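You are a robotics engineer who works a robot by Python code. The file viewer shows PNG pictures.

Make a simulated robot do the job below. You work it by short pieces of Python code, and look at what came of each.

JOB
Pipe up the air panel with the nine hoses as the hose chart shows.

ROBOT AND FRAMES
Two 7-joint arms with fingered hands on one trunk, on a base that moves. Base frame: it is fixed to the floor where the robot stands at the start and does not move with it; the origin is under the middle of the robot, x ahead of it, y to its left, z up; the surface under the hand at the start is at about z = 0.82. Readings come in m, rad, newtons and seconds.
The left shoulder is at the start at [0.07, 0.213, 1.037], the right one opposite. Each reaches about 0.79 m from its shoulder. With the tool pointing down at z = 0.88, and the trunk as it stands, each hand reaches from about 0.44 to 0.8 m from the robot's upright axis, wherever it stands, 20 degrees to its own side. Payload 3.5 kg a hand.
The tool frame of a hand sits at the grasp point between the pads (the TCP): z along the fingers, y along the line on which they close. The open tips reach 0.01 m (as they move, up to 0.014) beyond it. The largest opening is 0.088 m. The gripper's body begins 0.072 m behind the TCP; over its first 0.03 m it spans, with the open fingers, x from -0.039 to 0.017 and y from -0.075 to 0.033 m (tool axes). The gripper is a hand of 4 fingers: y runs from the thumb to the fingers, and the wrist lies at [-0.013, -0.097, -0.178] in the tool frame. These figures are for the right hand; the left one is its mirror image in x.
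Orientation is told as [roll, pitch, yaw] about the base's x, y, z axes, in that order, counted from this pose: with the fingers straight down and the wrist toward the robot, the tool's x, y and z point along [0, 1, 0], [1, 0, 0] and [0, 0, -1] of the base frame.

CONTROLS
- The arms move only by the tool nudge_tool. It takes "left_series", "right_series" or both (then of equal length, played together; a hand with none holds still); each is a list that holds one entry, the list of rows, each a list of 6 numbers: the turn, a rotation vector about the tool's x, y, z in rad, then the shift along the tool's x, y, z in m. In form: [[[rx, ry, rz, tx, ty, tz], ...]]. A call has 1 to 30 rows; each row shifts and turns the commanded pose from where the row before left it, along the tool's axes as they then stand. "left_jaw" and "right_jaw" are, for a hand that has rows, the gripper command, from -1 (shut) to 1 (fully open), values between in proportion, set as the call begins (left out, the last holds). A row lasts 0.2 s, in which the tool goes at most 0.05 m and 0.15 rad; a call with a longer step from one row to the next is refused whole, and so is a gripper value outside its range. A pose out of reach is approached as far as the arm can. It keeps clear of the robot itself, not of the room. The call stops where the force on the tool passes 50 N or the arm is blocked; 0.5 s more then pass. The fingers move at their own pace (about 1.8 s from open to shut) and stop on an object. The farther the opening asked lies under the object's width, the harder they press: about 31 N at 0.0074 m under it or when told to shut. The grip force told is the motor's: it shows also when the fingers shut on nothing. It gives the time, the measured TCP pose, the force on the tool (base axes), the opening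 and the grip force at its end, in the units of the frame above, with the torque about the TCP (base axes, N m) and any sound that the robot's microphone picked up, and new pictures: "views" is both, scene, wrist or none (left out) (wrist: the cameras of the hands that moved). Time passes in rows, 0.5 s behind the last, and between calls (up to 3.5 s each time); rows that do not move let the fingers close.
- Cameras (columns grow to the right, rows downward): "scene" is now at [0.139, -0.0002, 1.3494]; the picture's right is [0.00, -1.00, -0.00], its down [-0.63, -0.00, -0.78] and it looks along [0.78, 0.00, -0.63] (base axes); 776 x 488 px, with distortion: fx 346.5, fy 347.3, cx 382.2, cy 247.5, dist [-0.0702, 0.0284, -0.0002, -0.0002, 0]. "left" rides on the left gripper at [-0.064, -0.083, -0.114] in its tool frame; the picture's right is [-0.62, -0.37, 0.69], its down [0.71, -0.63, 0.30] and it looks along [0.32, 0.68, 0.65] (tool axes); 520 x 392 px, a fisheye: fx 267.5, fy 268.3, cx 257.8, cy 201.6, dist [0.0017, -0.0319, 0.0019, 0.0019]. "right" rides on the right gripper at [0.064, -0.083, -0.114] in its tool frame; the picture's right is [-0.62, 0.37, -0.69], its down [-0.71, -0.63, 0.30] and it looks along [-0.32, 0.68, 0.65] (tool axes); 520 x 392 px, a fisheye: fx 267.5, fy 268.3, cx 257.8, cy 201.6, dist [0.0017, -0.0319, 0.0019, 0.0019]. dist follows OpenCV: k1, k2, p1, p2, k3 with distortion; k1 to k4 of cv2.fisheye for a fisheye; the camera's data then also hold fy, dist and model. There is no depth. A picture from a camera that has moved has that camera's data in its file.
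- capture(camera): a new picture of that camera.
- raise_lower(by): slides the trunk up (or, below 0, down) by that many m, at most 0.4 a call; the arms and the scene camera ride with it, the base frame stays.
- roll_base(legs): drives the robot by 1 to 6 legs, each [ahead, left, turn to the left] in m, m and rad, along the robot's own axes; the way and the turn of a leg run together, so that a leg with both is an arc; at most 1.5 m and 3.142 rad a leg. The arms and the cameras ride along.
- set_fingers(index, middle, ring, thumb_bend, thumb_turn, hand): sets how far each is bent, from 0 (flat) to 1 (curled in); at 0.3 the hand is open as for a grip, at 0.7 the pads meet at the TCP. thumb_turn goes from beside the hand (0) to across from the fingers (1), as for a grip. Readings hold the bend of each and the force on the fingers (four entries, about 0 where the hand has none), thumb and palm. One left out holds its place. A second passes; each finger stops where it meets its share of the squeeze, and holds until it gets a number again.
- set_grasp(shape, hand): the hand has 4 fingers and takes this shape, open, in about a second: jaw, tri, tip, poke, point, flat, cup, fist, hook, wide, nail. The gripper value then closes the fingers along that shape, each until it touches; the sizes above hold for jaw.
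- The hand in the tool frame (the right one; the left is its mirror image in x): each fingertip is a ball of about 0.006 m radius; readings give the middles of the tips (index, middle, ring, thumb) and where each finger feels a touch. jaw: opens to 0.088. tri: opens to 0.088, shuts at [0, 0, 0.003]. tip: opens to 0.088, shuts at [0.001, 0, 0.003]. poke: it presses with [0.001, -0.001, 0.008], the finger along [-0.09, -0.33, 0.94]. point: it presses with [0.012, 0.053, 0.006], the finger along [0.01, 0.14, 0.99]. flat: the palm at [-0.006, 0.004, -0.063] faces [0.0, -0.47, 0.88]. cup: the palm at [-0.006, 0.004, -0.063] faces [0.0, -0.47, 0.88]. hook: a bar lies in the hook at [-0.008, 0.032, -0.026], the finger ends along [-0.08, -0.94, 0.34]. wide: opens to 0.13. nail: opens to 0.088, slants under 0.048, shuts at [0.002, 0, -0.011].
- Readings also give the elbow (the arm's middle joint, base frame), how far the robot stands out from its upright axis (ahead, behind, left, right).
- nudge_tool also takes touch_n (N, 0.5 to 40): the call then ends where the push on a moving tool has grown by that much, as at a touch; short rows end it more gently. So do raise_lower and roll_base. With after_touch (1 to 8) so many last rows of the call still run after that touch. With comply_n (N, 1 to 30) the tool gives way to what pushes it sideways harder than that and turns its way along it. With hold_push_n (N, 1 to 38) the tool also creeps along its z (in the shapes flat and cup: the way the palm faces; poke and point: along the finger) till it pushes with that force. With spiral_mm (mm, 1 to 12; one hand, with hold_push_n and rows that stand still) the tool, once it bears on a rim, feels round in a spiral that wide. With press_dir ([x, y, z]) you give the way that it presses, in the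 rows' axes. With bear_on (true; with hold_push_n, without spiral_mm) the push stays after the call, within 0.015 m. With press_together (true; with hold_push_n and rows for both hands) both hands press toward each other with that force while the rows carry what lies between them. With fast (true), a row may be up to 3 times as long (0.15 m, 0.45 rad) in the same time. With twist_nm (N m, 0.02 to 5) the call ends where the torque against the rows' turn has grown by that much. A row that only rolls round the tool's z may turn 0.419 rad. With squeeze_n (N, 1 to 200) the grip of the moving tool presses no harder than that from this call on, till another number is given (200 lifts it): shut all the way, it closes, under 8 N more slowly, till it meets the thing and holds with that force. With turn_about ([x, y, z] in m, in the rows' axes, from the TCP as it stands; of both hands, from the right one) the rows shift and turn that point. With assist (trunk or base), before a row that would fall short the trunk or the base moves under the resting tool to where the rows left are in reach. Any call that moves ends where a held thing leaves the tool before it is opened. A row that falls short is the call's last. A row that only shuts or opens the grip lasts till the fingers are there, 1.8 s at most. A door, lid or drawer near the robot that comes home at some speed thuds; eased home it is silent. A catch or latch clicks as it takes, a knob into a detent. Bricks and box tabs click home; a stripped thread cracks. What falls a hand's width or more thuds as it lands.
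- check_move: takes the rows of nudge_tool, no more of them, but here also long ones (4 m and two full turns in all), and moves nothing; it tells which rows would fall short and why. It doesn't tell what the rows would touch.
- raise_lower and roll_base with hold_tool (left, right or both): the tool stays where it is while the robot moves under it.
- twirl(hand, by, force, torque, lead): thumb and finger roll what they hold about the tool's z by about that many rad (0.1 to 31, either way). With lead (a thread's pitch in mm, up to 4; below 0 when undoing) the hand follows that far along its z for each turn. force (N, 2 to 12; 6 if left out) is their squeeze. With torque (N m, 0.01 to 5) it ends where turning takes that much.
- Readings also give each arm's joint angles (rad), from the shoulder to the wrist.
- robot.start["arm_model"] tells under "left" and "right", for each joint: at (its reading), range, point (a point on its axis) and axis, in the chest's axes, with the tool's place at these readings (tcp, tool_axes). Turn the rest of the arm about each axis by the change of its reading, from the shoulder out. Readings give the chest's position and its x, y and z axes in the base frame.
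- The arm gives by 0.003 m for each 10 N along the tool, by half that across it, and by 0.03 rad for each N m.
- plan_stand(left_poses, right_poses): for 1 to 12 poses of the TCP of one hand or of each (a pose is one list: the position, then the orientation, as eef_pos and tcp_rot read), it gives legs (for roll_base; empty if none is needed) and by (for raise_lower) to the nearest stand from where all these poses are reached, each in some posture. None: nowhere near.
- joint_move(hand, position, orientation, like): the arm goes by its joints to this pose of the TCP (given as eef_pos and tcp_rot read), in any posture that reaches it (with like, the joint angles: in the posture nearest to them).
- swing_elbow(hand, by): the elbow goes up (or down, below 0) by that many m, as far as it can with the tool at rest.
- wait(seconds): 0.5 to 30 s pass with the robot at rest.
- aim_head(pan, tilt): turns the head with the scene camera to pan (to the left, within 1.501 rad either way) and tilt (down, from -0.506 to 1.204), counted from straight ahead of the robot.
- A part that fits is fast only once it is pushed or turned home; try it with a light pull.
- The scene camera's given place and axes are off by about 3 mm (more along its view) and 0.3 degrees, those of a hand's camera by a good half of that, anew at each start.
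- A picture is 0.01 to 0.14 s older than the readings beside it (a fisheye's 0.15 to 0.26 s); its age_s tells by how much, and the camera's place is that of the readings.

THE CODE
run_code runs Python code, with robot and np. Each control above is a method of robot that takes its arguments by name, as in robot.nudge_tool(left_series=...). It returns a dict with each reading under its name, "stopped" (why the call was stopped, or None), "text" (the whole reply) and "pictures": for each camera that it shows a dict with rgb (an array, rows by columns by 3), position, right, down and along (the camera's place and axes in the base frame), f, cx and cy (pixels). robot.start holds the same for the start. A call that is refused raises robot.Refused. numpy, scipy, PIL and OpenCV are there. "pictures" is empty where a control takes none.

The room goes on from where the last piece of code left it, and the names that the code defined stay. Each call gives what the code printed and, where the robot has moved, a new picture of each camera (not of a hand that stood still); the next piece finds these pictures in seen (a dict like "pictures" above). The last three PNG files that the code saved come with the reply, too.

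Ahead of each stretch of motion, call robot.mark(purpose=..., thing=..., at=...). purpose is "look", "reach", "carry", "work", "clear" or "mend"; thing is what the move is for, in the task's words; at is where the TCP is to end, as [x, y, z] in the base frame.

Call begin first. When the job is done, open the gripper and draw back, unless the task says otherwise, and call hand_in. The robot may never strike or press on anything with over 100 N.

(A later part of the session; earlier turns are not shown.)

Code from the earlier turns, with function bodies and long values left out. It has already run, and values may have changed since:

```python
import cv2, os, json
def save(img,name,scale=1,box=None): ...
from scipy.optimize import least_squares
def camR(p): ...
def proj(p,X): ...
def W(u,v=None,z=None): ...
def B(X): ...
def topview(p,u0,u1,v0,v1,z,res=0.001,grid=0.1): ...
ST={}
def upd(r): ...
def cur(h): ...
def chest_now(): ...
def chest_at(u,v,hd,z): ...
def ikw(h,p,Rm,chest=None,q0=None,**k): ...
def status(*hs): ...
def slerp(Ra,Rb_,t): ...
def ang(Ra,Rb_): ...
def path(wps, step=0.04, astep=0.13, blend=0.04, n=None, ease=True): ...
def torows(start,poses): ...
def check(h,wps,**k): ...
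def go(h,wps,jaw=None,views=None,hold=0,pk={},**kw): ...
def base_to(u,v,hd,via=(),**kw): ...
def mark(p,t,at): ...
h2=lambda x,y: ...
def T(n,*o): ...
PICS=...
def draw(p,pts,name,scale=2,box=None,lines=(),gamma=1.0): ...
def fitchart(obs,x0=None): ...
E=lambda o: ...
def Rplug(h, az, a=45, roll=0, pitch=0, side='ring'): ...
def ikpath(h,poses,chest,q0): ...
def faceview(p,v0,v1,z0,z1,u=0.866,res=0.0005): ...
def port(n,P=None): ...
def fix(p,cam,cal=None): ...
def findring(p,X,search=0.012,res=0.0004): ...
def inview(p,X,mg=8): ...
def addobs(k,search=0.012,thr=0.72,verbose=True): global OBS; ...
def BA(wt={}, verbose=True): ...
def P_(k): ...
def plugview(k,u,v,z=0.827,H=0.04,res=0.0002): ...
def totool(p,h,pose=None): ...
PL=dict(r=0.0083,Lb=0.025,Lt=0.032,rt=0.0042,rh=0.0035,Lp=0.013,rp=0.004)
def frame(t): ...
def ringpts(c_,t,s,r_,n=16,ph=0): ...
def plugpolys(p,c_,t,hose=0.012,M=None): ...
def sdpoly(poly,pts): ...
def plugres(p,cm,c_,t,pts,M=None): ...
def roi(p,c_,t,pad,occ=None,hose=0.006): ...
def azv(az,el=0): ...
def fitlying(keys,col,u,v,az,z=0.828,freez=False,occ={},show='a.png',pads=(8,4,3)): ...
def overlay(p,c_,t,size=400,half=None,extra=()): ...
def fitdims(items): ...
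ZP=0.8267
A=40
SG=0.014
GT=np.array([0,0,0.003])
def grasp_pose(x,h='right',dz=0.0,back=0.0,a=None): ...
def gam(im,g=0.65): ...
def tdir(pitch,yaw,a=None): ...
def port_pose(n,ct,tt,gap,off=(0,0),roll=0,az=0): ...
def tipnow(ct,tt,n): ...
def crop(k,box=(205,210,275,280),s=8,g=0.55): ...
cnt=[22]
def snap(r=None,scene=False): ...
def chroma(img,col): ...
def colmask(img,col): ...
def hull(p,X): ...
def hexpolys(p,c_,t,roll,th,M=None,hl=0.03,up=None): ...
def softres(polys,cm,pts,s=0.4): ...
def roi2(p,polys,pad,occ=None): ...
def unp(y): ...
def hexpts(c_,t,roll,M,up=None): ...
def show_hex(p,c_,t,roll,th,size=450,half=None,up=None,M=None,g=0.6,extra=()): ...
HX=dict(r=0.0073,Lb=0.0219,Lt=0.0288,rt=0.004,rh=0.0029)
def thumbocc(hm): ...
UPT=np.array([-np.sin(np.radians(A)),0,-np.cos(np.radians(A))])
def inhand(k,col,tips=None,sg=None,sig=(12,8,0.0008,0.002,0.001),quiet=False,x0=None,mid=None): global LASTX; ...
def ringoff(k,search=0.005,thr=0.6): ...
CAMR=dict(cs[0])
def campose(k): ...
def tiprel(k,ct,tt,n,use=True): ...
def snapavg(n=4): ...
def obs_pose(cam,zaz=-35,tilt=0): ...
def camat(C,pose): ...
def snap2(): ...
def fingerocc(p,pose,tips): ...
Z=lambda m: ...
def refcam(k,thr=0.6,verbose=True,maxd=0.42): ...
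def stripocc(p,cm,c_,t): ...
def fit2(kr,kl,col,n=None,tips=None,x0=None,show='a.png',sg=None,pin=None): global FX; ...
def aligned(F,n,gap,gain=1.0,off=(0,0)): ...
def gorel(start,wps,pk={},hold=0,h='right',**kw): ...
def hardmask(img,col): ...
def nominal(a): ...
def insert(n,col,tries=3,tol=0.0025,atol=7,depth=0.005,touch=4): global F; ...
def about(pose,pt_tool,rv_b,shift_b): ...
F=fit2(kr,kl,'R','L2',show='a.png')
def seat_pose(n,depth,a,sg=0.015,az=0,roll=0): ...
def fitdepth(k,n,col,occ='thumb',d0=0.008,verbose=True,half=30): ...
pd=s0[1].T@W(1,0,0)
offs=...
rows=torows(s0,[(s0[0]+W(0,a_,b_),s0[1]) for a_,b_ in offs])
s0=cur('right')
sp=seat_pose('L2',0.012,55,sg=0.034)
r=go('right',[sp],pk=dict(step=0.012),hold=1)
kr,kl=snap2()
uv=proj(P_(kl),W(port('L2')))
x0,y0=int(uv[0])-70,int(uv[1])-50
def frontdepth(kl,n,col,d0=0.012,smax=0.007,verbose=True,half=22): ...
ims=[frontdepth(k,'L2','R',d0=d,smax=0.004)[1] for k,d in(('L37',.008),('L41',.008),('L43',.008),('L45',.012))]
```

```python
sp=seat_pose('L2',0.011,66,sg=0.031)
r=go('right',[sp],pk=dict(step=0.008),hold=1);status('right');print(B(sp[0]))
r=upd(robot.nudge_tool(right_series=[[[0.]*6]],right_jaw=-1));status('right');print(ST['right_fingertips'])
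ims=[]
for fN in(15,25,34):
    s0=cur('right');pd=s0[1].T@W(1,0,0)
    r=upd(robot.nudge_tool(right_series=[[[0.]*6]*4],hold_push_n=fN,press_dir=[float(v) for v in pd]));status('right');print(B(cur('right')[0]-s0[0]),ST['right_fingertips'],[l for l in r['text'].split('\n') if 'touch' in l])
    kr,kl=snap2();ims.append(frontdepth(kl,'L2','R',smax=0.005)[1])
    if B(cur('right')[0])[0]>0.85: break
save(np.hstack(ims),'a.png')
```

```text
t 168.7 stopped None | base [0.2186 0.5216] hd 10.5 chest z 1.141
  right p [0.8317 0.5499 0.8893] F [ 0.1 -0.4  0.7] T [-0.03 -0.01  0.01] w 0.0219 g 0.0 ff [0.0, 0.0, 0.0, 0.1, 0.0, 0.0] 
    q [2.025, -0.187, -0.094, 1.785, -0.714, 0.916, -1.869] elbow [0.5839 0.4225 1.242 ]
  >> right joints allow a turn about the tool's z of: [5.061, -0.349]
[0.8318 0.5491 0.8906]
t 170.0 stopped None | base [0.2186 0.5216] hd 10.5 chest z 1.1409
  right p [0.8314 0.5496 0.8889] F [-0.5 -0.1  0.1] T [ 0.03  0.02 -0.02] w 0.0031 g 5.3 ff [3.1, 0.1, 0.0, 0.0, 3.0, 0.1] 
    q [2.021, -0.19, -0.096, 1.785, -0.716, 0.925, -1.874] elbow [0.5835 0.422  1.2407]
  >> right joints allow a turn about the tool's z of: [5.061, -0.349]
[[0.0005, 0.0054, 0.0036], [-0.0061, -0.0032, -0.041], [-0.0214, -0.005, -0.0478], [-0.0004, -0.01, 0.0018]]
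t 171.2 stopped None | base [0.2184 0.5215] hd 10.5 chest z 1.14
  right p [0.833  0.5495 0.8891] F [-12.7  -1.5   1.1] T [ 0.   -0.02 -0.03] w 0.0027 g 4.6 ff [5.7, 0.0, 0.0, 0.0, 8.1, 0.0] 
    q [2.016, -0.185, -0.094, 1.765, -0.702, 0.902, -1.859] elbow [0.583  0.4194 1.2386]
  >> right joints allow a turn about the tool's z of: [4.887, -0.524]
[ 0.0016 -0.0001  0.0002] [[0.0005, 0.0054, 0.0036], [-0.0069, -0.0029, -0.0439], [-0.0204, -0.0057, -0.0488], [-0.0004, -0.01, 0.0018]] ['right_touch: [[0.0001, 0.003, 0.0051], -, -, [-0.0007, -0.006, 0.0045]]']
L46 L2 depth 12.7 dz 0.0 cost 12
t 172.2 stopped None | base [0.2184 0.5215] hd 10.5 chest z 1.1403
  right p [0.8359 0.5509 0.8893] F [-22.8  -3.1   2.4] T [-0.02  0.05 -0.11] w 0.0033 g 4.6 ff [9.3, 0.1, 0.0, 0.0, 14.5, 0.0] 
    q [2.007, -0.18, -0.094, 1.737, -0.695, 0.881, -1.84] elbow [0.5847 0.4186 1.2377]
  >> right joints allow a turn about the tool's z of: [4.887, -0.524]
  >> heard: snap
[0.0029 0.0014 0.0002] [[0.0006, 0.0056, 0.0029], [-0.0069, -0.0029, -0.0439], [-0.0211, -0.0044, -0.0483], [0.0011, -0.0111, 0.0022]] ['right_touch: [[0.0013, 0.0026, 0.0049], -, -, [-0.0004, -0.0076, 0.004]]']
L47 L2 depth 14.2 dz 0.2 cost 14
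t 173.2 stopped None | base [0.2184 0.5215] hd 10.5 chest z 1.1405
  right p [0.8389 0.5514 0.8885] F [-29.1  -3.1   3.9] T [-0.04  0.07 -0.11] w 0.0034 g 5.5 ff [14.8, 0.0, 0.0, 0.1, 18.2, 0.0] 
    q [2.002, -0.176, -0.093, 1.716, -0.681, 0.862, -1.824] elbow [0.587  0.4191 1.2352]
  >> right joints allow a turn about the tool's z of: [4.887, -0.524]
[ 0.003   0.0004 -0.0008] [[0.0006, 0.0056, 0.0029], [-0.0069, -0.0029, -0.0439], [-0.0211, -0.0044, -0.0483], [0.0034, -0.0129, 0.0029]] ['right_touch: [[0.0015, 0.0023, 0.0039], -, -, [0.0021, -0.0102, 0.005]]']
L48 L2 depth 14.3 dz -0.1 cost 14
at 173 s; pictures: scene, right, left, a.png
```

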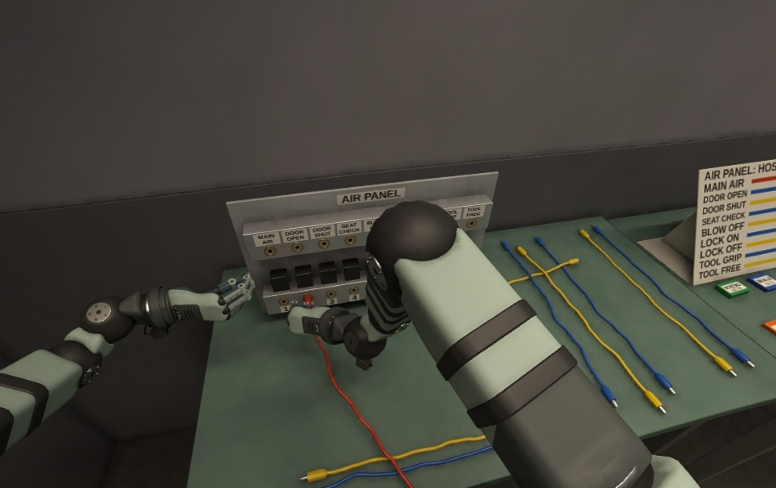

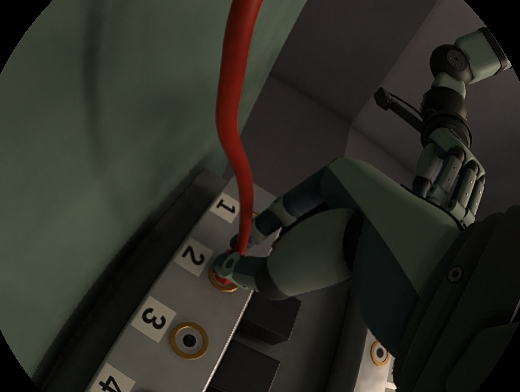

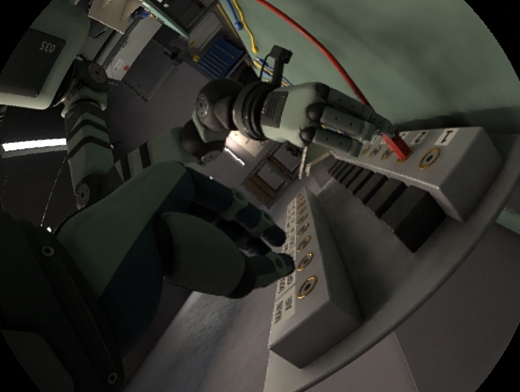

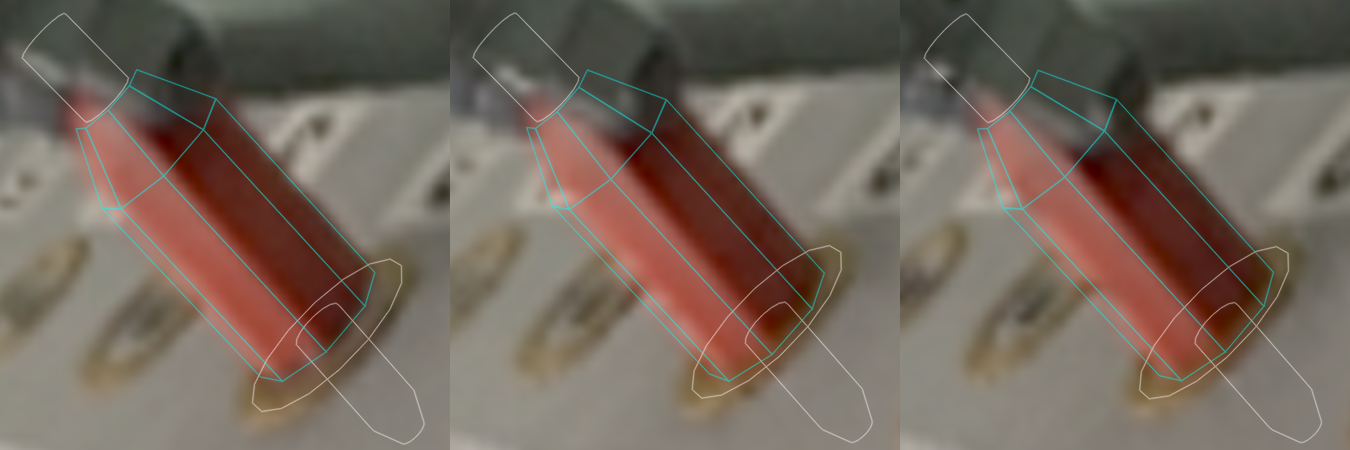

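```python
mark("clear","red hose",W(0.68,0.47,0.96))
s0=cur('right')
r=gorel(s0,[(s0[0]+W(-0.018,0,0),s0[1])],pk=dict(n=3,ease=False),right_jaw=-0.2,hold=2);status('right')
p,Rm=cur('right')
wps=[(p+W(-0.015,0,0.035),Rplug('right',0,55)),(W(0.75,0.50,0.96),Rplug('right',20,45)),(W(0.68,0.47,0.96),Rplug('right',45,45))]
t=check('right',wps)
r=go('right',wps);status('right')
r=upd(robot.aim_head(pan=-0.3,tilt=0.97))
k=snap(scene=True);ks='S%d'%cnt[0];print(ks)
save(topview(P_(ks),0.3,1.1,-0.45,0.85,ZP),'a.png')
```

```text
t 174.5 stopped None | base [0.2186 0.5216] hd 10.5 chest z 1.1392
  right p [0.8392 0.5498 0.8885] F [-0.1  0.1  0.1] T [ 0.06 -0.03  0.  ] w 0.0361 g 0.1 ff [0.0, 0.1, 0.0, 0.0, 0.1, 0.0] 
    q [2.014, -0.188, -0.106, 1.756, -0.716, 0.904, -1.859] elbow [0.5853 0.4216 1.2399]
  >> right joints allow a turn about the tool's z of: [4.887, -0.349]
check right 10 every row is in reach
right fingertips at the last pose, as now bent (base frame): [[0.739, 0.364, 0.959], [0.733, 0.328, 0.994], [0.739, 0.329, 1.009], [0.766, 0.325, 0.959]]
t 177.0 stopped None | base [0.2186 0.5216] hd 10.5 chest z 1.1403
  right p [0.6785 0.47   0.9602] F [ 0.8 -1.1  0.1] T [-0.01  0.01 -0.03] w 0.0361 g 0.1 ff [0.0, 0.0, 0.1, 0.1, 0.0, 0.1] 
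    q [2.375, 0.138, -0.379, 2.049, -1.199, -0.311, -2.421] elbow [0.548  0.3111 1.3326]
  >> right joints allow a turn about the tool's z of: [1.92, -0.873]
S49
at 178 s; pictures: scene, right, left, a.png
```

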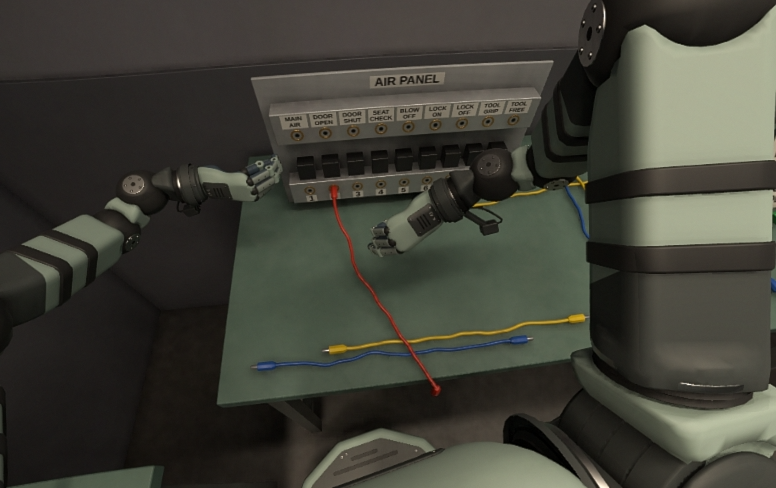

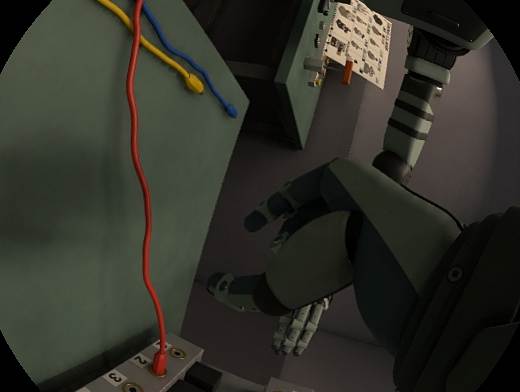

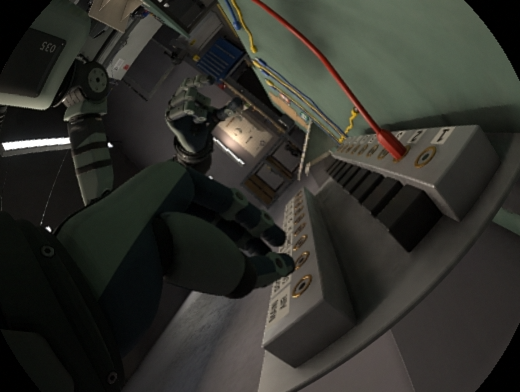

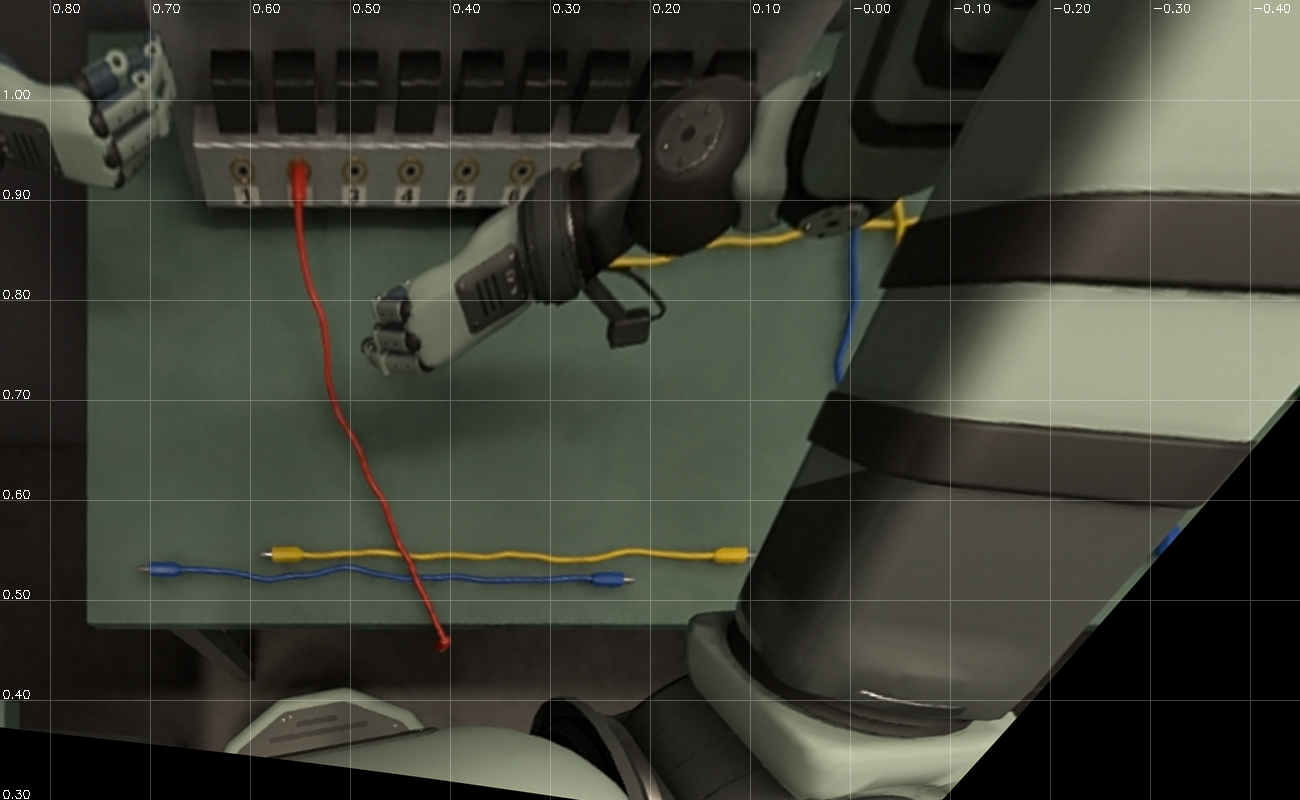

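```python
def fitlying(keys,col,u,v,az,z=ZP,freez=False,el=0,show='a.png',pads=(8,4,3),occ={},verbose=True):
    ps=[P_(k) for k in keys];cms=[colmask(p['rgb'],col) for p in ps]
    x=np.array([u,v,az,z,el,0,0],float)
    geo=lambda x:(W(x[0],x[1],x[3]),W(azv(x[2],x[4])),0,W(azv(x[2]+x[5],x[4]+x[6])))
    for pad in pads:
        rois=[roi2(p,hexpolys(p,*geo(x),hl=0.006),pad,occ.get(k)) for k,p in zip(keys,ps)];sm=0.4 if pad<5 else pad/6
        f=lambda x:np.concatenate([softres(hexpolys(p,*geo(x)),cm,pts,sm)/0.3 for p,cm,pts in zip(ps,cms,rois)]+[[(x[3]-z)/(0.02 if freez else 0.0003),(x[4]-el)/(30 if freez else 0.5),x[5]/10,x[6]/10]])
        s=least_squares(f,x,x_scale=[.001,.001,3,.001,3,5,5],max_nfev=30);x=s.x
    if show: save(np.hstack([show_hex(p,*geo(x),size=400) for p in ps]),show)
    if verbose: print('plug',np.round(x,4),'cost %.0f'%s.cost)
    return x
AP=48
def grasp_pose(x,dz=0.0,back=0.0,a=None,pitch=0):
    Rm=Rplug('right',x[2],a or AP,pitch=x[4]+pitch);g=np.array([x[0],x[1],x[3]+0.0006+dz])-azv(x[2],x[4])*(SG+back)
    return W(g)-Rm@GT,Rm
x=fitlying(['R49','S49'],'Y',0.546,0.578,90,show='b.png')
mark("reach","yellow hose for port 1",grasp_pose(x)[0])
wps=[grasp_pose(x,dz=0.07,back=0.02),grasp_pose(x,dz=0.025,back=0.003)]
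t=check('right',wps+[grasp_pose(x)])
if 'every row' in t:
    r=go('right',wps,jaw=-0.25,views='wrist',hold=1,squeeze_n=20);status('right')
    k=snap(r,scene=True);x=fitlying([k,'S49'],'Y',*x[:3])
```

```text
plug [ 0.5456  0.5761 90.5014  0.8265 -0.1289 -3.9331  1.2328] cost 46
check right 10 every row is in reach
right fingertips at the last pose, as now bent (base frame): [[0.613, 0.462, 0.828], [0.635, 0.43, 0.862], [0.637, 0.434, 0.877], [0.66, 0.453, 0.829]]
t 180.3 stopped None | base [0.2186 0.5216] hd 10.5 chest z 1.1408
  right p [0.5477 0.5573 0.855 ] F [-0.4  0.9 -0.4] T [ 0.    0.   -0.01] w 0.0314 g 0.1 ff [0.1, 0.1, 0.1, 0.1, 0.1, 0.0] 
    q [2.012, -0.106, -0.133, 1.906, -1.138, -0.529, -2.876] elbow [0.5935 0.3965 1.2384]
  >> right joints allow a turn about the tool's z of: [3.142, -0.175]
plug [ 0.5472  0.5762 88.4775  0.8243  1.2621  1.6425 -2.4765] cost 231
at 180 s; pictures: scene, right, b.png, a.png
```

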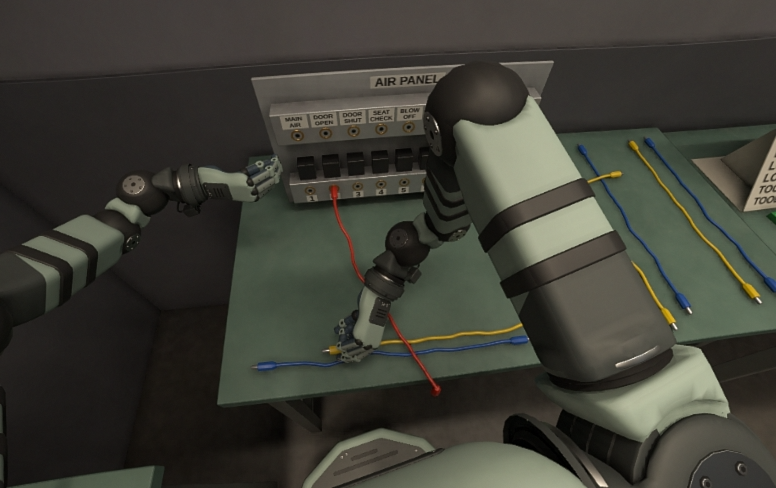

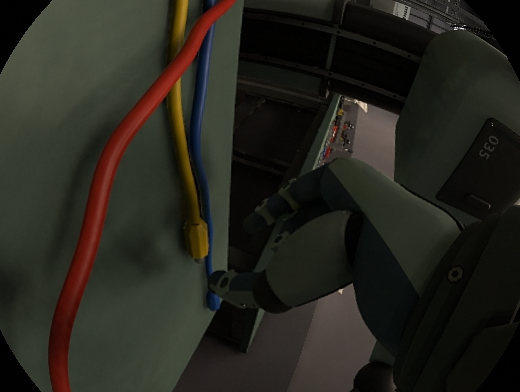

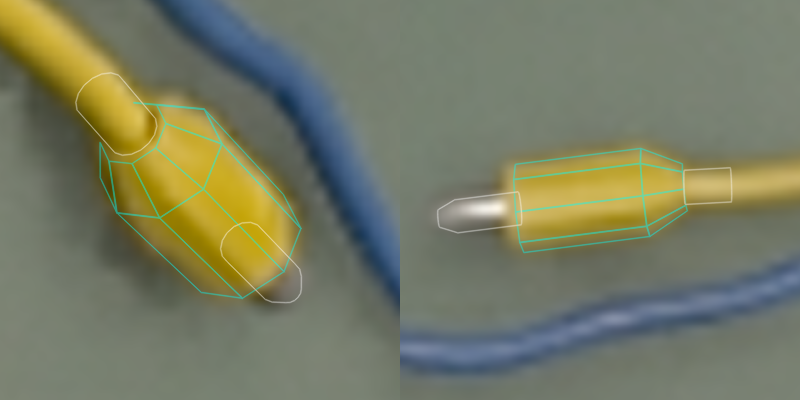

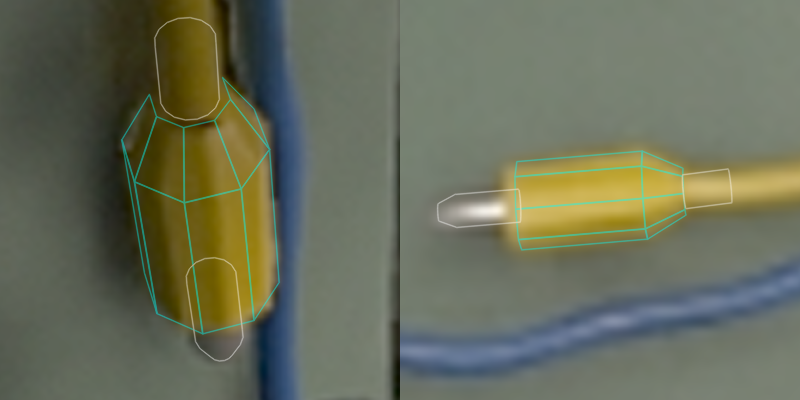

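```python
def close_on(x,jaw=None,shift=0.0,col='Y'):
    gp=grasp_pose(x);gp=(gp[0]+gp[1]@np.array([0,shift,0]),gp[1])
    r=go('right',[gp],pk=dict(step=0.008),jaw=jaw,hold=1);status('right');print('aim',B(gp[0]))
    r=upd(robot.nudge_tool(right_series=[[[0.]*6]],right_jaw=-1))
    for i in range(3):
        if ST['right_grip_force']>12: break
        r=upd(robot.nudge_tool(right_series=[[[0.]*6]*2]))
    status('right');print(ST['right_fingertips'])
    k=snap();ct,tt,im=inhand(k,col);save(im,'a.png');return ct,tt
x[:5]=[0.5465,0.5762,89.5,ZP,0]
ct,tt=close_on(x,jaw=-0.57,shift=-0.001)
```

```text
t 181.9 stopped None | base [0.2186 0.5216] hd 10.5 chest z 1.1408
  right p [0.5475 0.5585 0.8309] F [ 1.1 -2.3  3.3] T [-0.02  0.01  0.03] w 0.0172 g 0.0 ff [0.0, 0.1, 0.0, 0.0, 0.0, 0.0] 
    q [1.934, -0.103, -0.127, 1.861, -1.119, -0.492, -2.89] elbow [0.6002 0.3979 1.2181]
  >> right joints allow a turn about the tool's z of: [3.316, -0.175]
aim [0.5474 0.56   0.8293]
t 183.2 stopped None | base [0.2186 0.5216] hd 10.5 chest z 1.1408
  right p [0.5468 0.559  0.8302] F [ 0.2 -0.1  0.8] T [0.01 0.02 0.  ] w 0.0062 g 20.4 ff [20.0, 0.1, 0.0, 0.0, 19.4, 0.1] 
    q [1.932, -0.105, -0.127, 1.862, -1.117, -0.487, -2.892] elbow [0.6    0.3983 1.2189]
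  >> right joints allow a turn about the tool's z of: [3.316, -0.175]
[[0.0003, 0.0086, 0.0026], [-0.0072, -0.0028, -0.0439], [-0.0211, -0.0051, -0.0508], [0.0004, -0.0114, 0.0017]]
R51 pitch -72.9 yaw -62.4 dy 0.7 dw 1.5 s 8.1 roll -44 hose -75 28 cost 321 sd [3.8 0.5] tip [ -9.1 -20.2  -2.1]
at 183 s; pictures: scene, right, a.png
```

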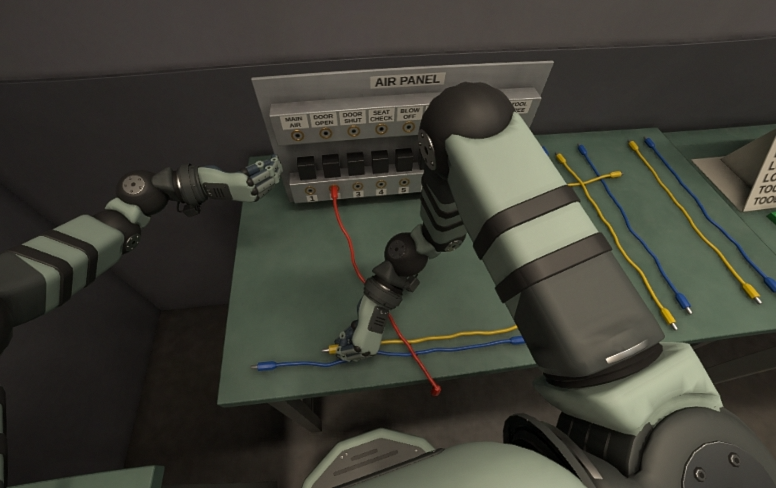

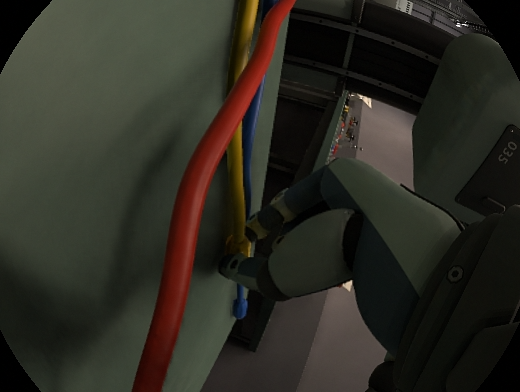

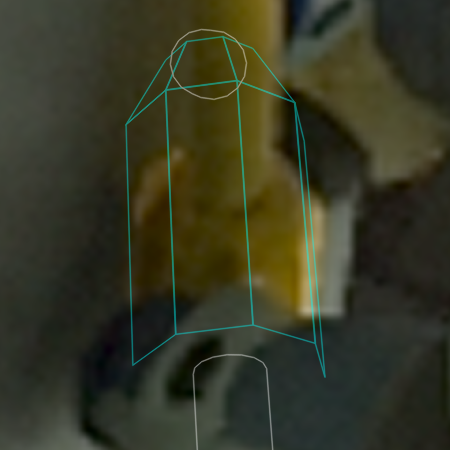

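```python
def hardmask(img,col):
    f=cv2.GaussianBlur(img.astype(np.float32),(0,0),0.6);Rr,G,Bb=f[...,0],f[...,1],f[...,2];s=Rr+G+Bb+10
    if col=='R': return ((Rr-G)/s>0.11)&((G-Bb)<0.6*(Rr-G))
    if col=='Y':
        y=np.minimum(Rr,G*1.25)-Bb;return ((y/s>0.335)|((y/s>0.2)&(y>75)))&(Rr>G*1.03)
    return (Bb-Rr)/s>0.2
def mview(k,col,box=(205,205,275,275),s=7):
    x0,y0,x1,y1=box;m=colmask(PICS[k]['rgb'],col)[y0:y1,x0:x1]
    return np.hstack([crop(k,box,s),cv2.resize(np.dstack([np.uint8(m*255)]*3),None,fx=s,fy=s,interpolation=cv2.INTER_NEAREST)])
print(PICS['R51']['rgb'][240:256:3,226:256:3].reshape(6,-1))
ct,tt,im=inhand('R51','Y',x0=[8,0,0,0.001,SG,0,0,0])
save(mview('R51','Y'),'b.png');save(im,'a.png')
```

```text
[[ 25  17   2  32  19   0  30  20   1  23  18   1  34  29   3  48  40   9  42  31   2  49  39  15  13  11   0  17  17  12]
 [ 37  28  13  18   9   0  29  20   2  21  16   0  28  21   0  28  19   0  41  30   0  58  45   9 112  99  59  53  58  48]
 [ 17  12   2  17  11   0  24  16   0  26  20   1  31  24   2  44  33   1  45  34   0  62  46   2 115  98  52  62  69  57]
 [ 16  11   2  15   9   0  22  17   1  21  17   0  19  13   0  45  32   2  54  40   1  67  48   0  86  76  37  61  65  54]
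 [ 15  10   0  16  12   1  19  15   2  18  15   0  18  15   1  54  46  22  62  47   6  69  46   0  95  87  49  58  62  52]
 [  8   6   2   4   6   4   4   5   3  19  20  12  22  26  18  23  28  17  42  37  13  70  51   3  73  70  42  47  50  41]]
R51 pitch 6.7 yaw 1.0 dy 1.8 dw 0.8 s 17.4 roll -14 hose -2 -14 cost 297 sd [1.  2.4] tip [-20.6   1.   25.5]
at 183 s; pictures: b.png, a.png
```

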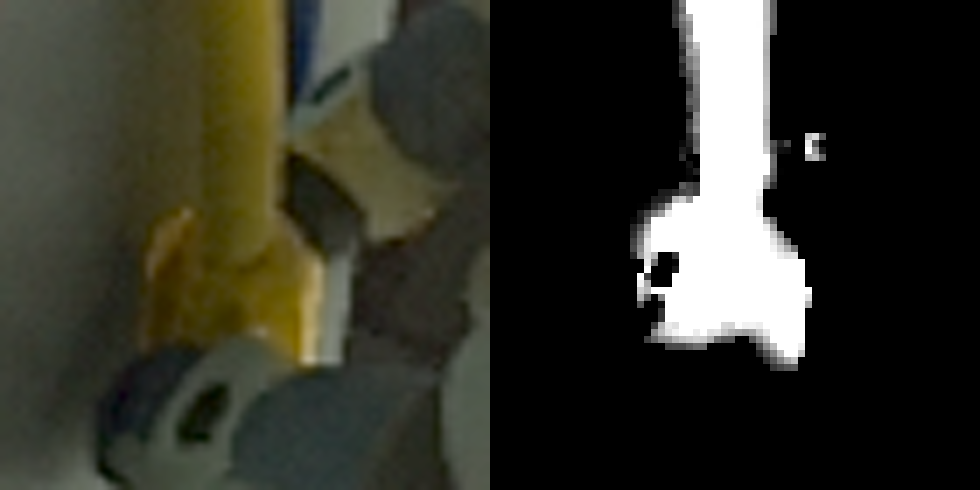

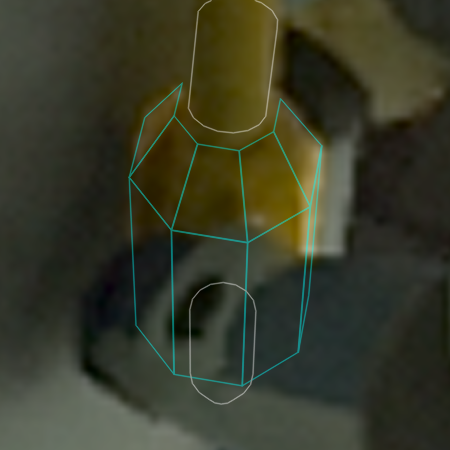

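```python
def insert(n,col,sg=SG,tries=4,tol=0.003,atol=6.5,depth=0.0055,touch=4.5,maxcost=400):
    global F
    for i in range(tries):
        kr,kl=snap2();F=fit2(kr,kl,col,n,show='a.png' if i==0 else 'b.png',sg=sg);e=F['e'];an=np.degrees(np.arccos(F['t'][0]))
        if np.abs(e[1:]).max()>0.025 or an>35 or FC>maxcost: print('implausible');return False
        if np.hypot(*e[1:])<tol and an<atol:
            g=max(min(-e[0],0.002),0.0015);w1=aligned(F,n,g,gain=0,off=(0,-0.0003));w2=(w1[0]+W(g+depth,0,0),w1[1])
            rows=torows(F['tool'],[w1]+path([w1,w2],step=0.0025,ease=False))
            r=upd(robot.nudge_tool(right_series=[rows],touch_n=touch));status('right')
            kr,kl=snap2();F=fit2(kr,kl,col,n,show='c.png',sg=sg)
            return F['e'][0]>0.002 and np.hypot(*F['e'][1:])<0.0025
        if i==tries-1: return False
        r=gorel(F['tool'],[aligned(F,n,0.004,gain=0.7 if an>atol*0.6 else 0,off=(0,-0.0005))],pk=dict(step=0.008,astep=0.1),hold=1);print('t',ST['time'])
import inspect
_fit2=fit2
def fit2(kr,kl,col,n=None,tips=None,x0=None,show='a.png',sg=None,pin=None,others=()):
    pr,pl=refcam(kr,verbose=False),refcam(kl,verbose=False);tips=np.array(tips if tips is not None else ST['right_fingertips']);sg=sg or SG
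    tR=camR(pr)@camR(CAMR).T;tp=np.array(pr['position'])-tR@CAMR['position'];mid=(tips[0]+tips[3])/2;up=tR@UPT
    cmr,cml=colmask(pr['rgb'],col),colmask(pl['rgb'],col)
    ocr=thumbocc(hardmask(pr['rgb'],col));oc0=np.zeros_like(ocr)
    for m in DONE:   # plugs already seated hide or mimic the held one
        if m==n: continue
        for q,oc in((pl,oc0),(pr,ocr)):
            if np.linalg.norm(port(m)-port(n))<0.12 and (q is pr or port(m)[1]>port(n)[1]):
                mm=np.zeros_like(ocr)
                for poly in hexpolys(q,W(port(m)),W(1,0,0),0,W(azv(0,8)),hl=0.02): cv2.fillConvexPoly(mm,np.round(poly).astype(np.int32),1)
                if q is pr and DONE[m]!=col: continue
                oc|=cv2.dilate(mm,np.ones((3,3),np.uint8))
    def geo(x):
        t=tdir(x[0],x[1]);w=np.cross([0,1.,0],t);w/=np.linalg.norm(w)
        return tp+tR@(mid+np.array([0,x[2],0])+w*x[3]+t*x[4]),tR@t,x[5],tR@tdir(x[0]+x[6],x[1]+x[7])
    def geol(x):
        c_,t,ro,th=geo(x);return c_+camR(pl)[:,:2]@x[8:10],t,ro,th
    if x0 is None:
        d=tR.T@W(azv(0,3));x0=[np.degrees(np.arctan2(d[2],-d[0]))-A,np.degrees(np.arcsin(d[1]))*0.5,0.0008,0.001,sg,0,-7,0,0,0]
    x=np.array(x0,float);cmk=cml*(oc0==0)
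    for pad,sm in((7,1.2),(4,0.6),(3,0.4),(3,0.4)):
        ocl=stripocc(pl,cmk,*geol(x)[:2])|oc0
        a_=roi2(pr,hexpolys(pr,*geo(x),hl=0.008,up=up),pad,ocr);b_=roi2(pl,hexpolys(pl,*geol(x),hl=0.008,up=up),pad,ocl)
        def f(x):
            gl=geol(x)
            return np.r_[softres(hexpolys(pr,*geo(x),up=up),cmr,a_,sm)/0.35,softres(hexpolys(pl,*gl,up=up),cml,b_,sm)/0.2,x[0]/20,x[1]/10,(x[2]-0.0006)/0.0008,(x[3]-0.001)/0.002,(x[4]-sg)/0.0025,x[5]/8,(x[6]+6)/8,x[7]/8,x[8:10]/0.0004,
                         (proj(pl,gl[0]+gl[1]*PL['Lp'])-pin)/0.3 if pin is not None else []]
        s=least_squares(f,x,x_scale=[3,3,.001,.001,.001,5,5,5,.001,.001],max_nfev=15);x=s.x
    c_,t,ro,th=geo(x);cl=geol(x)[0]
    d=B(t);e=B((c_+cl)/2+t*PL['Lp'])-port(n)
    print(kr,'pitch %.1f yaw %.1f dy %.1f dw %.1f s %.1f'%(x[0],x[1],*(x[2:5]*1000)),'gapL',np.round(x[8:]*1000,1),'cost %.0f'%s.cost,'| tip rel',n,np.round(e*1000,1),'az %.1f el %.1f'%(np.degrees(np.arctan2(d[1],d[0])),np.degrees(np.arcsin(d[2]))))
    ex=[[proj(q,ringpts(W(port(n)),W(1,0,0),0,0.0035))] for q in(pr,pl)]
    if show: save(np.hstack([show_hex(pr,c_,t,ro,th,size=450,half=36,up=up,extra=ex[0]),show_hex(pl,cl,t,ro,th,size=450,half=36,up=up,extra=ex[1])]),show)
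    global FX,FC;FX=x;FC=s.cost
    return dict(ct=tR.T@(c_-tp),tt=tR.T@t,e=e,t=d,tool=(tp,tR),c=B(c_),pl=pl,cl=cl,tw=t)
DONE={}
for kk in(('R33','L33'),('R35','L35')): fit2(*kk,'R','L2',tips=[[0.001,0.008,0.004],0*GT,0*GT,[0.001,-0.012,0.002]],show=None)
DONE={'L2':'R'}
def carry_pose(n,gap,dz,sg,a_eff,el=0,az=0,dv=0):
    Rm=Rplug('right',az,a_eff,pitch=el);g=port(n)+[-gap-PL['Lp']-sg,dv,dz]
    return W(g)-Rm@np.array([0.0008,-0.001,0.004]),Rm
sgY=0.016
mark("carry","yellow hose into port 1",carry_pose('L1',0,0,sgY,38)[0])
p,Rm=cur('right')
wps=[(p+W(0.005,0.003,0.03),Rplug('right',85,AP,pitch=8)),(W(0.68,0.60,0.895),Rplug('right',25,AP,pitch=15)),(W(0.78,0.602,0.895),Rplug('right',0,AP,pitch=8)),carry_pose('L1',0.007,0,sgY,38)]
t=check('right',wps)
if 'every row' in t:
    r=go('right',wps,pk=dict(step=0.03,astep=0.12),hold=3);status('right')
    ok=insert('L1','Y',sg=sgY);print(ok)
```

```text
R33 pitch -13.6 yaw -6.6 dy 1.5 dw 0.9 s 12.7 gapL [0.3 1.5] cost 94 | tip rel L2 [-6.3 -3.8 -0.5] az -10.0 el 8.1
R35 pitch -15.5 yaw 4.9 dy 1.5 dw 1.9 s 13.0 gapL [0.3 1.3] cost 84 | tip rel L2 [-4.8  1.5 -1.2] az 1.5 el -0.9
check right 17 every row is in reach
right fingertips at the last pose, as now bent (base frame): [[0.923, 0.454, 0.888], [0.898, 0.446, 0.931], [0.905, 0.443, 0.944], [0.92, 0.435, 0.89]]
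t 187.7 stopped None | base [0.2186 0.5216] hd 10.5 chest z 1.1413
  right p [0.8287 0.6006 0.8909] F [ 0.3 -0.4 -0.1] T [ 0.03  0.02 -0.04] w 0.0062 g 19.9 ff [18.4, 0.0, 0.0, 0.1, 18.5, 0.1] 
    q [2.098, 0.021, 0.305, 1.593, -0.239, 0.211, -1.548] elbow [0.5874 0.373  1.2646]
  >> right joints allow a turn about the tool's z of: [2.793, -1.396]
R52 pitch 6.5 yaw -7.8 dy 0.2 dw 0.4 s 17.0 gapL [-0.1  0.7] cost 216 | tip rel L1 [-9.  -2.3 -5.9] az -7.8 el -8.3
t 188.7
R53 pitch 2.0 yaw 1.6 dy -0.7 dw -0.9 s 15.7 gapL [2.7 0.3] cost 2271 | tip rel L1 [-4.1  4.5  2.5] az 7.5 el 1.5
implausible
False
at 189 s; pictures: scene, right, a.png, b.png
```

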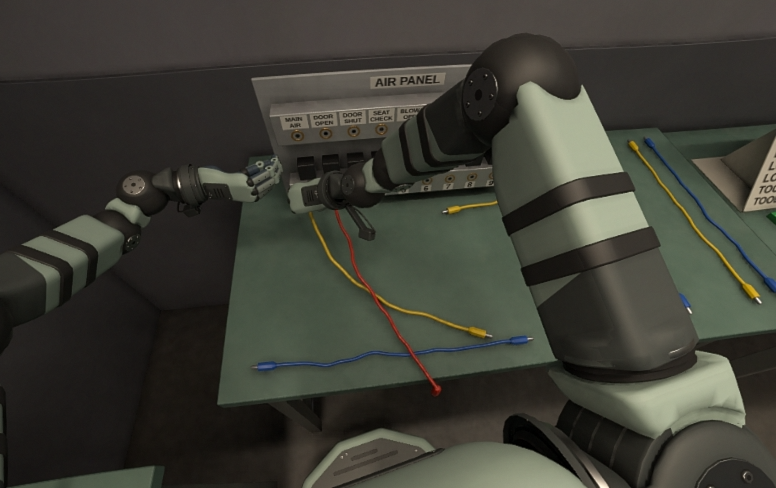

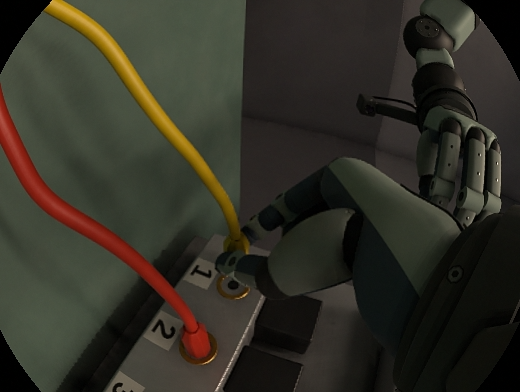

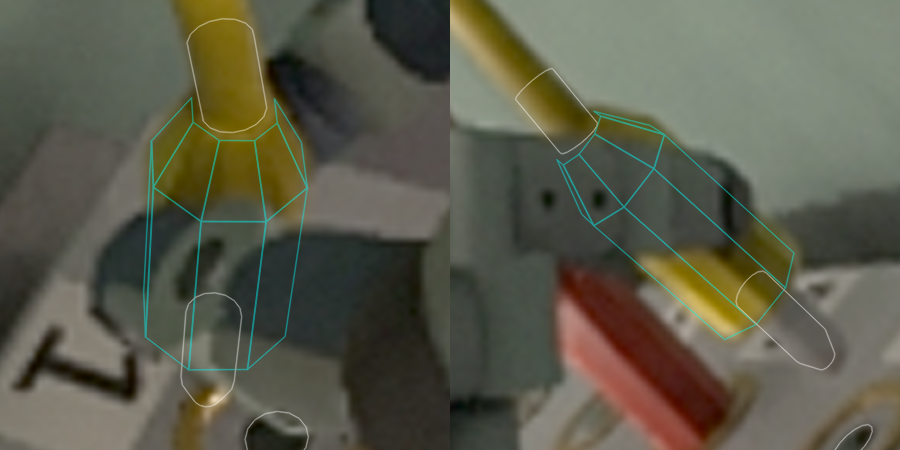

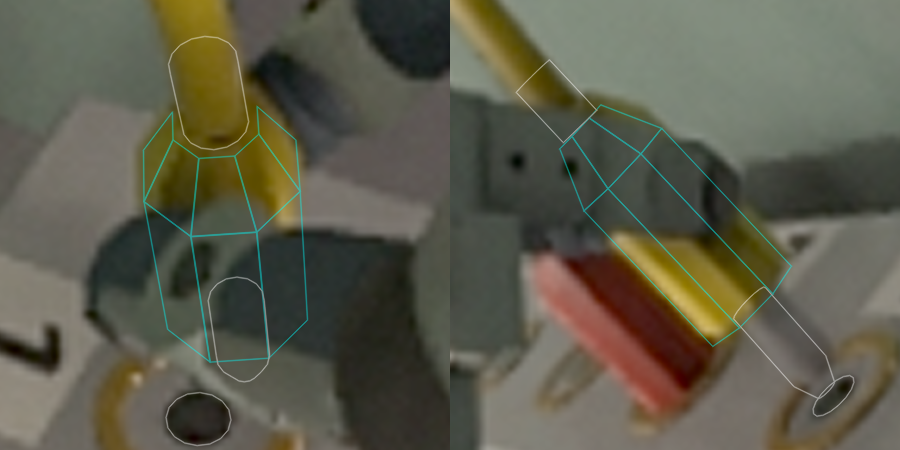

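```python
def stripocc(p,cm,c_,t):
    g=cv2.GaussianBlur(p['rgb'].astype(np.float32).mean(2),(0,0),0.6)
    uv=proj(p,c_+t*0.012).astype(int);ref=np.percentile(g[max(uv[1]-14,0):uv[1]+14,max(uv[0]-14,0):uv[0]+14],70)
    dark=((g<0.62*ref)&(cm<0.3)).astype(np.uint8)
    a0,a1=proj(p,c_-t*HX['Lt']),proj(p,c_);ax=(a1-a0);Ln=np.linalg.norm(ax);ax/=Ln
    dark=cv2.morphologyEx(dark,cv2.MORPH_OPEN,np.ones((2,2),np.uint8))
    yy,xx=np.mgrid[:cm.shape[0],:cm.shape[1]];Sc=((xx-a0[0])*ax[0]+(yy-a0[1])*ax[1])/Ln
    band=(Sc>0.2)&(Sc<0.55)
    return (((cv2.dilate(dark,np.ones((3,3),np.uint8))>0)|band)&(cm<0.9)).astype(np.uint8)
for kk in(('R33','L33'),('R35','L35')): fit2(*kk,'R','L2',tips=[[0.001,0.008,0.004],0*GT,0*GT,[0.001,-0.012,0.002]],show=None)
fit2('R52','L52','Y','L1',sg=sgY,show='a.png');F=fit2('R53','L53','Y','L1',sg=sgY,show='b.png')
pl=F['pl'];cml=colmask(pl['rgb'],'Y');ocl=stripocc(pl,cml,F['cl'],F['tw']);uv=proj(pl,F['cl']).astype(int);x0,y0=uv[0]-45,uv[1]-45;x1,y1=x0+70,y0+70
save(np.hstack([cv2.resize(gam(pl['rgb'][y0:y1,x0:x1]),None,fx=7,fy=7,interpolation=cv2.INTER_NEAREST),Z(cml),Z(ocl)]),'c.png')
```

```text
R33 pitch -13.8 yaw -6.9 dy 1.5 dw 0.9 s 12.7 gapL [0.2 1.5] cost 88 | tip rel L2 [-6.3 -4.  -0.4] az -10.3 el 8.2
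R35 pitch -15.7 yaw 4.8 dy 1.4 dw 1.9 s 13.0 gapL [0.3 1.3] cost 86 | tip rel L2 [-4.8  1.4 -1.2] az 1.4 el -0.8
R52 pitch 6.4 yaw -6.5 dy 0.5 dw 1.0 s 16.9 gapL [-0.4  0.5] cost 206 | tip rel L1 [-9.  -1.1 -5.9] az -6.4 el -8.1
R53 pitch 6.4 yaw -3.3 dy -0.2 dw 0.0 s 16.4 gapL [-0.1  0.5] cost 186 | tip rel L1 [-4.3  2.6  0.3] az 2.5 el -2.9
at 189 s; pictures: a.png, b.png, c.png
```

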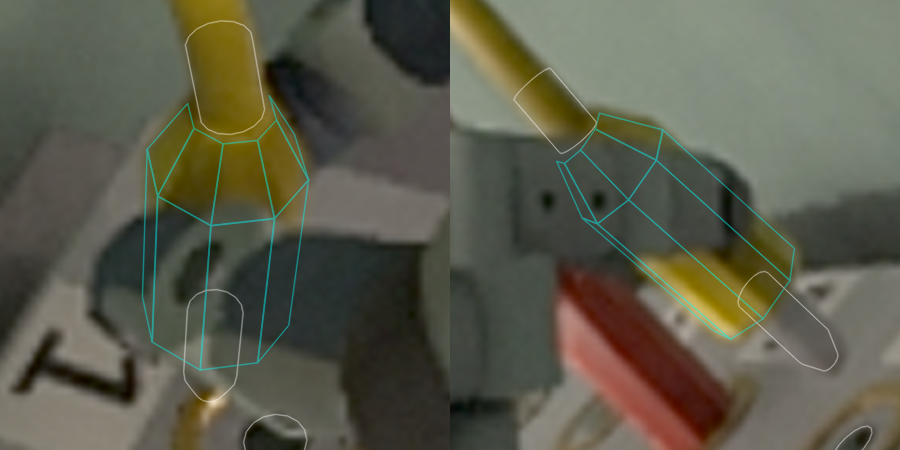

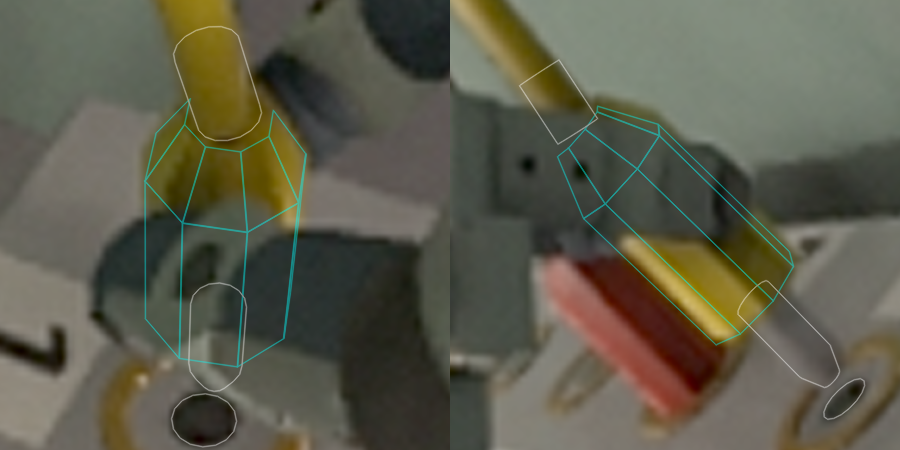

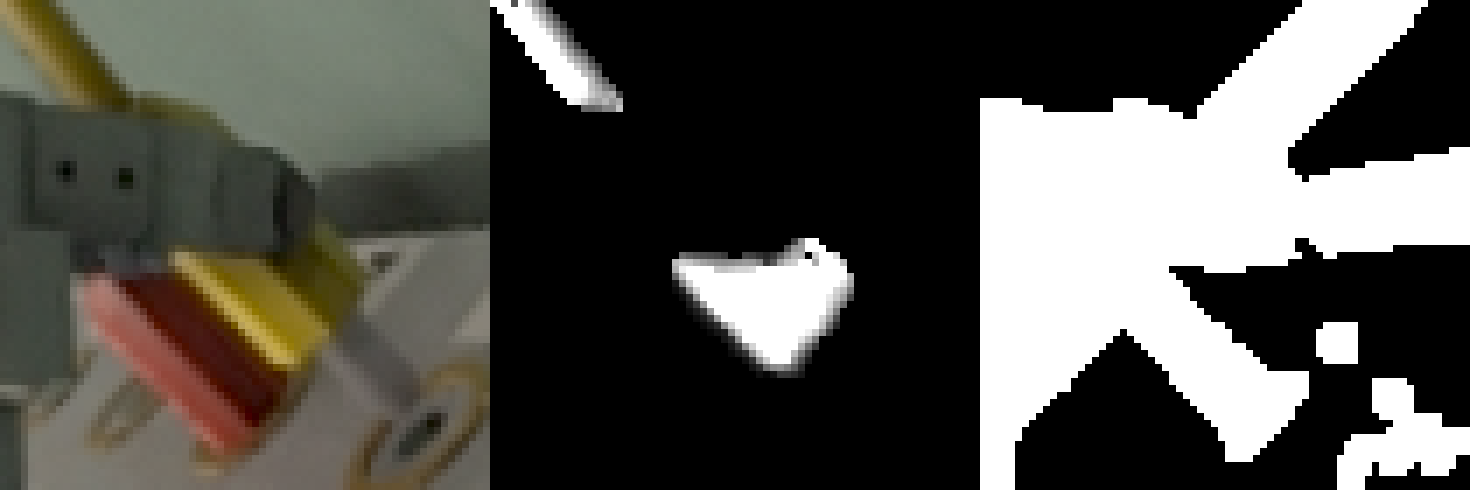

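```python
def hardmask(img,col):
    f=cv2.GaussianBlur(img.astype(np.float32),(0,0),0.6);Rr,G,Bb=f[...,0],f[...,1],f[...,2];s=Rr+G+Bb+10
    if col=='R': return ((Rr-G)/s>0.11)&((G-Bb)<0.6*(Rr-G))
    if col=='Y': return (((G-Bb)/(G+4)>0.54)|(G-Bb>68))&(Rr<1.8*G)&(Rr>0.9*G)
    return (Bb-Rr)/s>0.2
fit2('R52','L52','Y','L1',sg=sgY,show='a.png');F=fit2('R53','L53','Y','L1',sg=sgY,show='b.png')
mark("work","yellow hose into port 1",carry_pose('L1',-0.014,0,sgY,45)[0])
if FC<250:
    ok=insert('L1','Y',sg=sgY,tol=0.0035);print(ok)
```

```text
R52 pitch 6.9 yaw -7.1 dy 0.9 dw 1.1 s 16.8 gapL [-0.2  0.6] cost 146 | tip rel L1 [-9.1 -1.1 -6.3] az -7.1 el -8.7
R53 pitch 4.6 yaw -3.1 dy 0.9 dw 0.5 s 16.7 gapL [-0.6  0.4] cost 170 | tip rel L1 [-4.3  4.   0.8] az 2.8 el -1.2
R54 pitch 4.6 yaw -3.7 dy 0.9 dw 0.5 s 16.6 gapL [-0.6  0.4] cost 182 | tip rel L1 [-4.3  3.6  0.9] az 2.1 el -1.1
t 189.6
R55 pitch 7.0 yaw -3.8 dy 0.7 dw 0.4 s 16.8 gapL [-0.3  1.7] cost 98 | tip rel L1 [-3.1 -0.8 -1.2] az 1.8 el -3.6
t 190.9 stopped None | base [0.2185 0.5215] hd 10.5 chest z 1.1413
  right p [0.8413 0.5969 0.8949] F [-3.3 -0.8  0.4] T [ 0.04  0.02 -0.02] w 0.0063 g 19.9 ff [19.4, 0.1, 0.1, 0.0, 20.5, 0.0] 
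    q [2.068, 0.038, 0.255, 1.559, -0.36, 0.215, -1.698] elbow [0.592  0.365  1.2548]
  >> right joints allow a turn about the tool's z of: [2.967, -1.396]
R56 pitch 6.1 yaw -7.0 dy -0.3 dw 0.6 s 16.1 gapL [-0.6  0.6] cost 182 | tip rel L1 [ 3.6 -1.3 -0.1] az -1.2 el -2.8
True
at 191 s; pictures: scene, right, a.png, b.png, c.png
```

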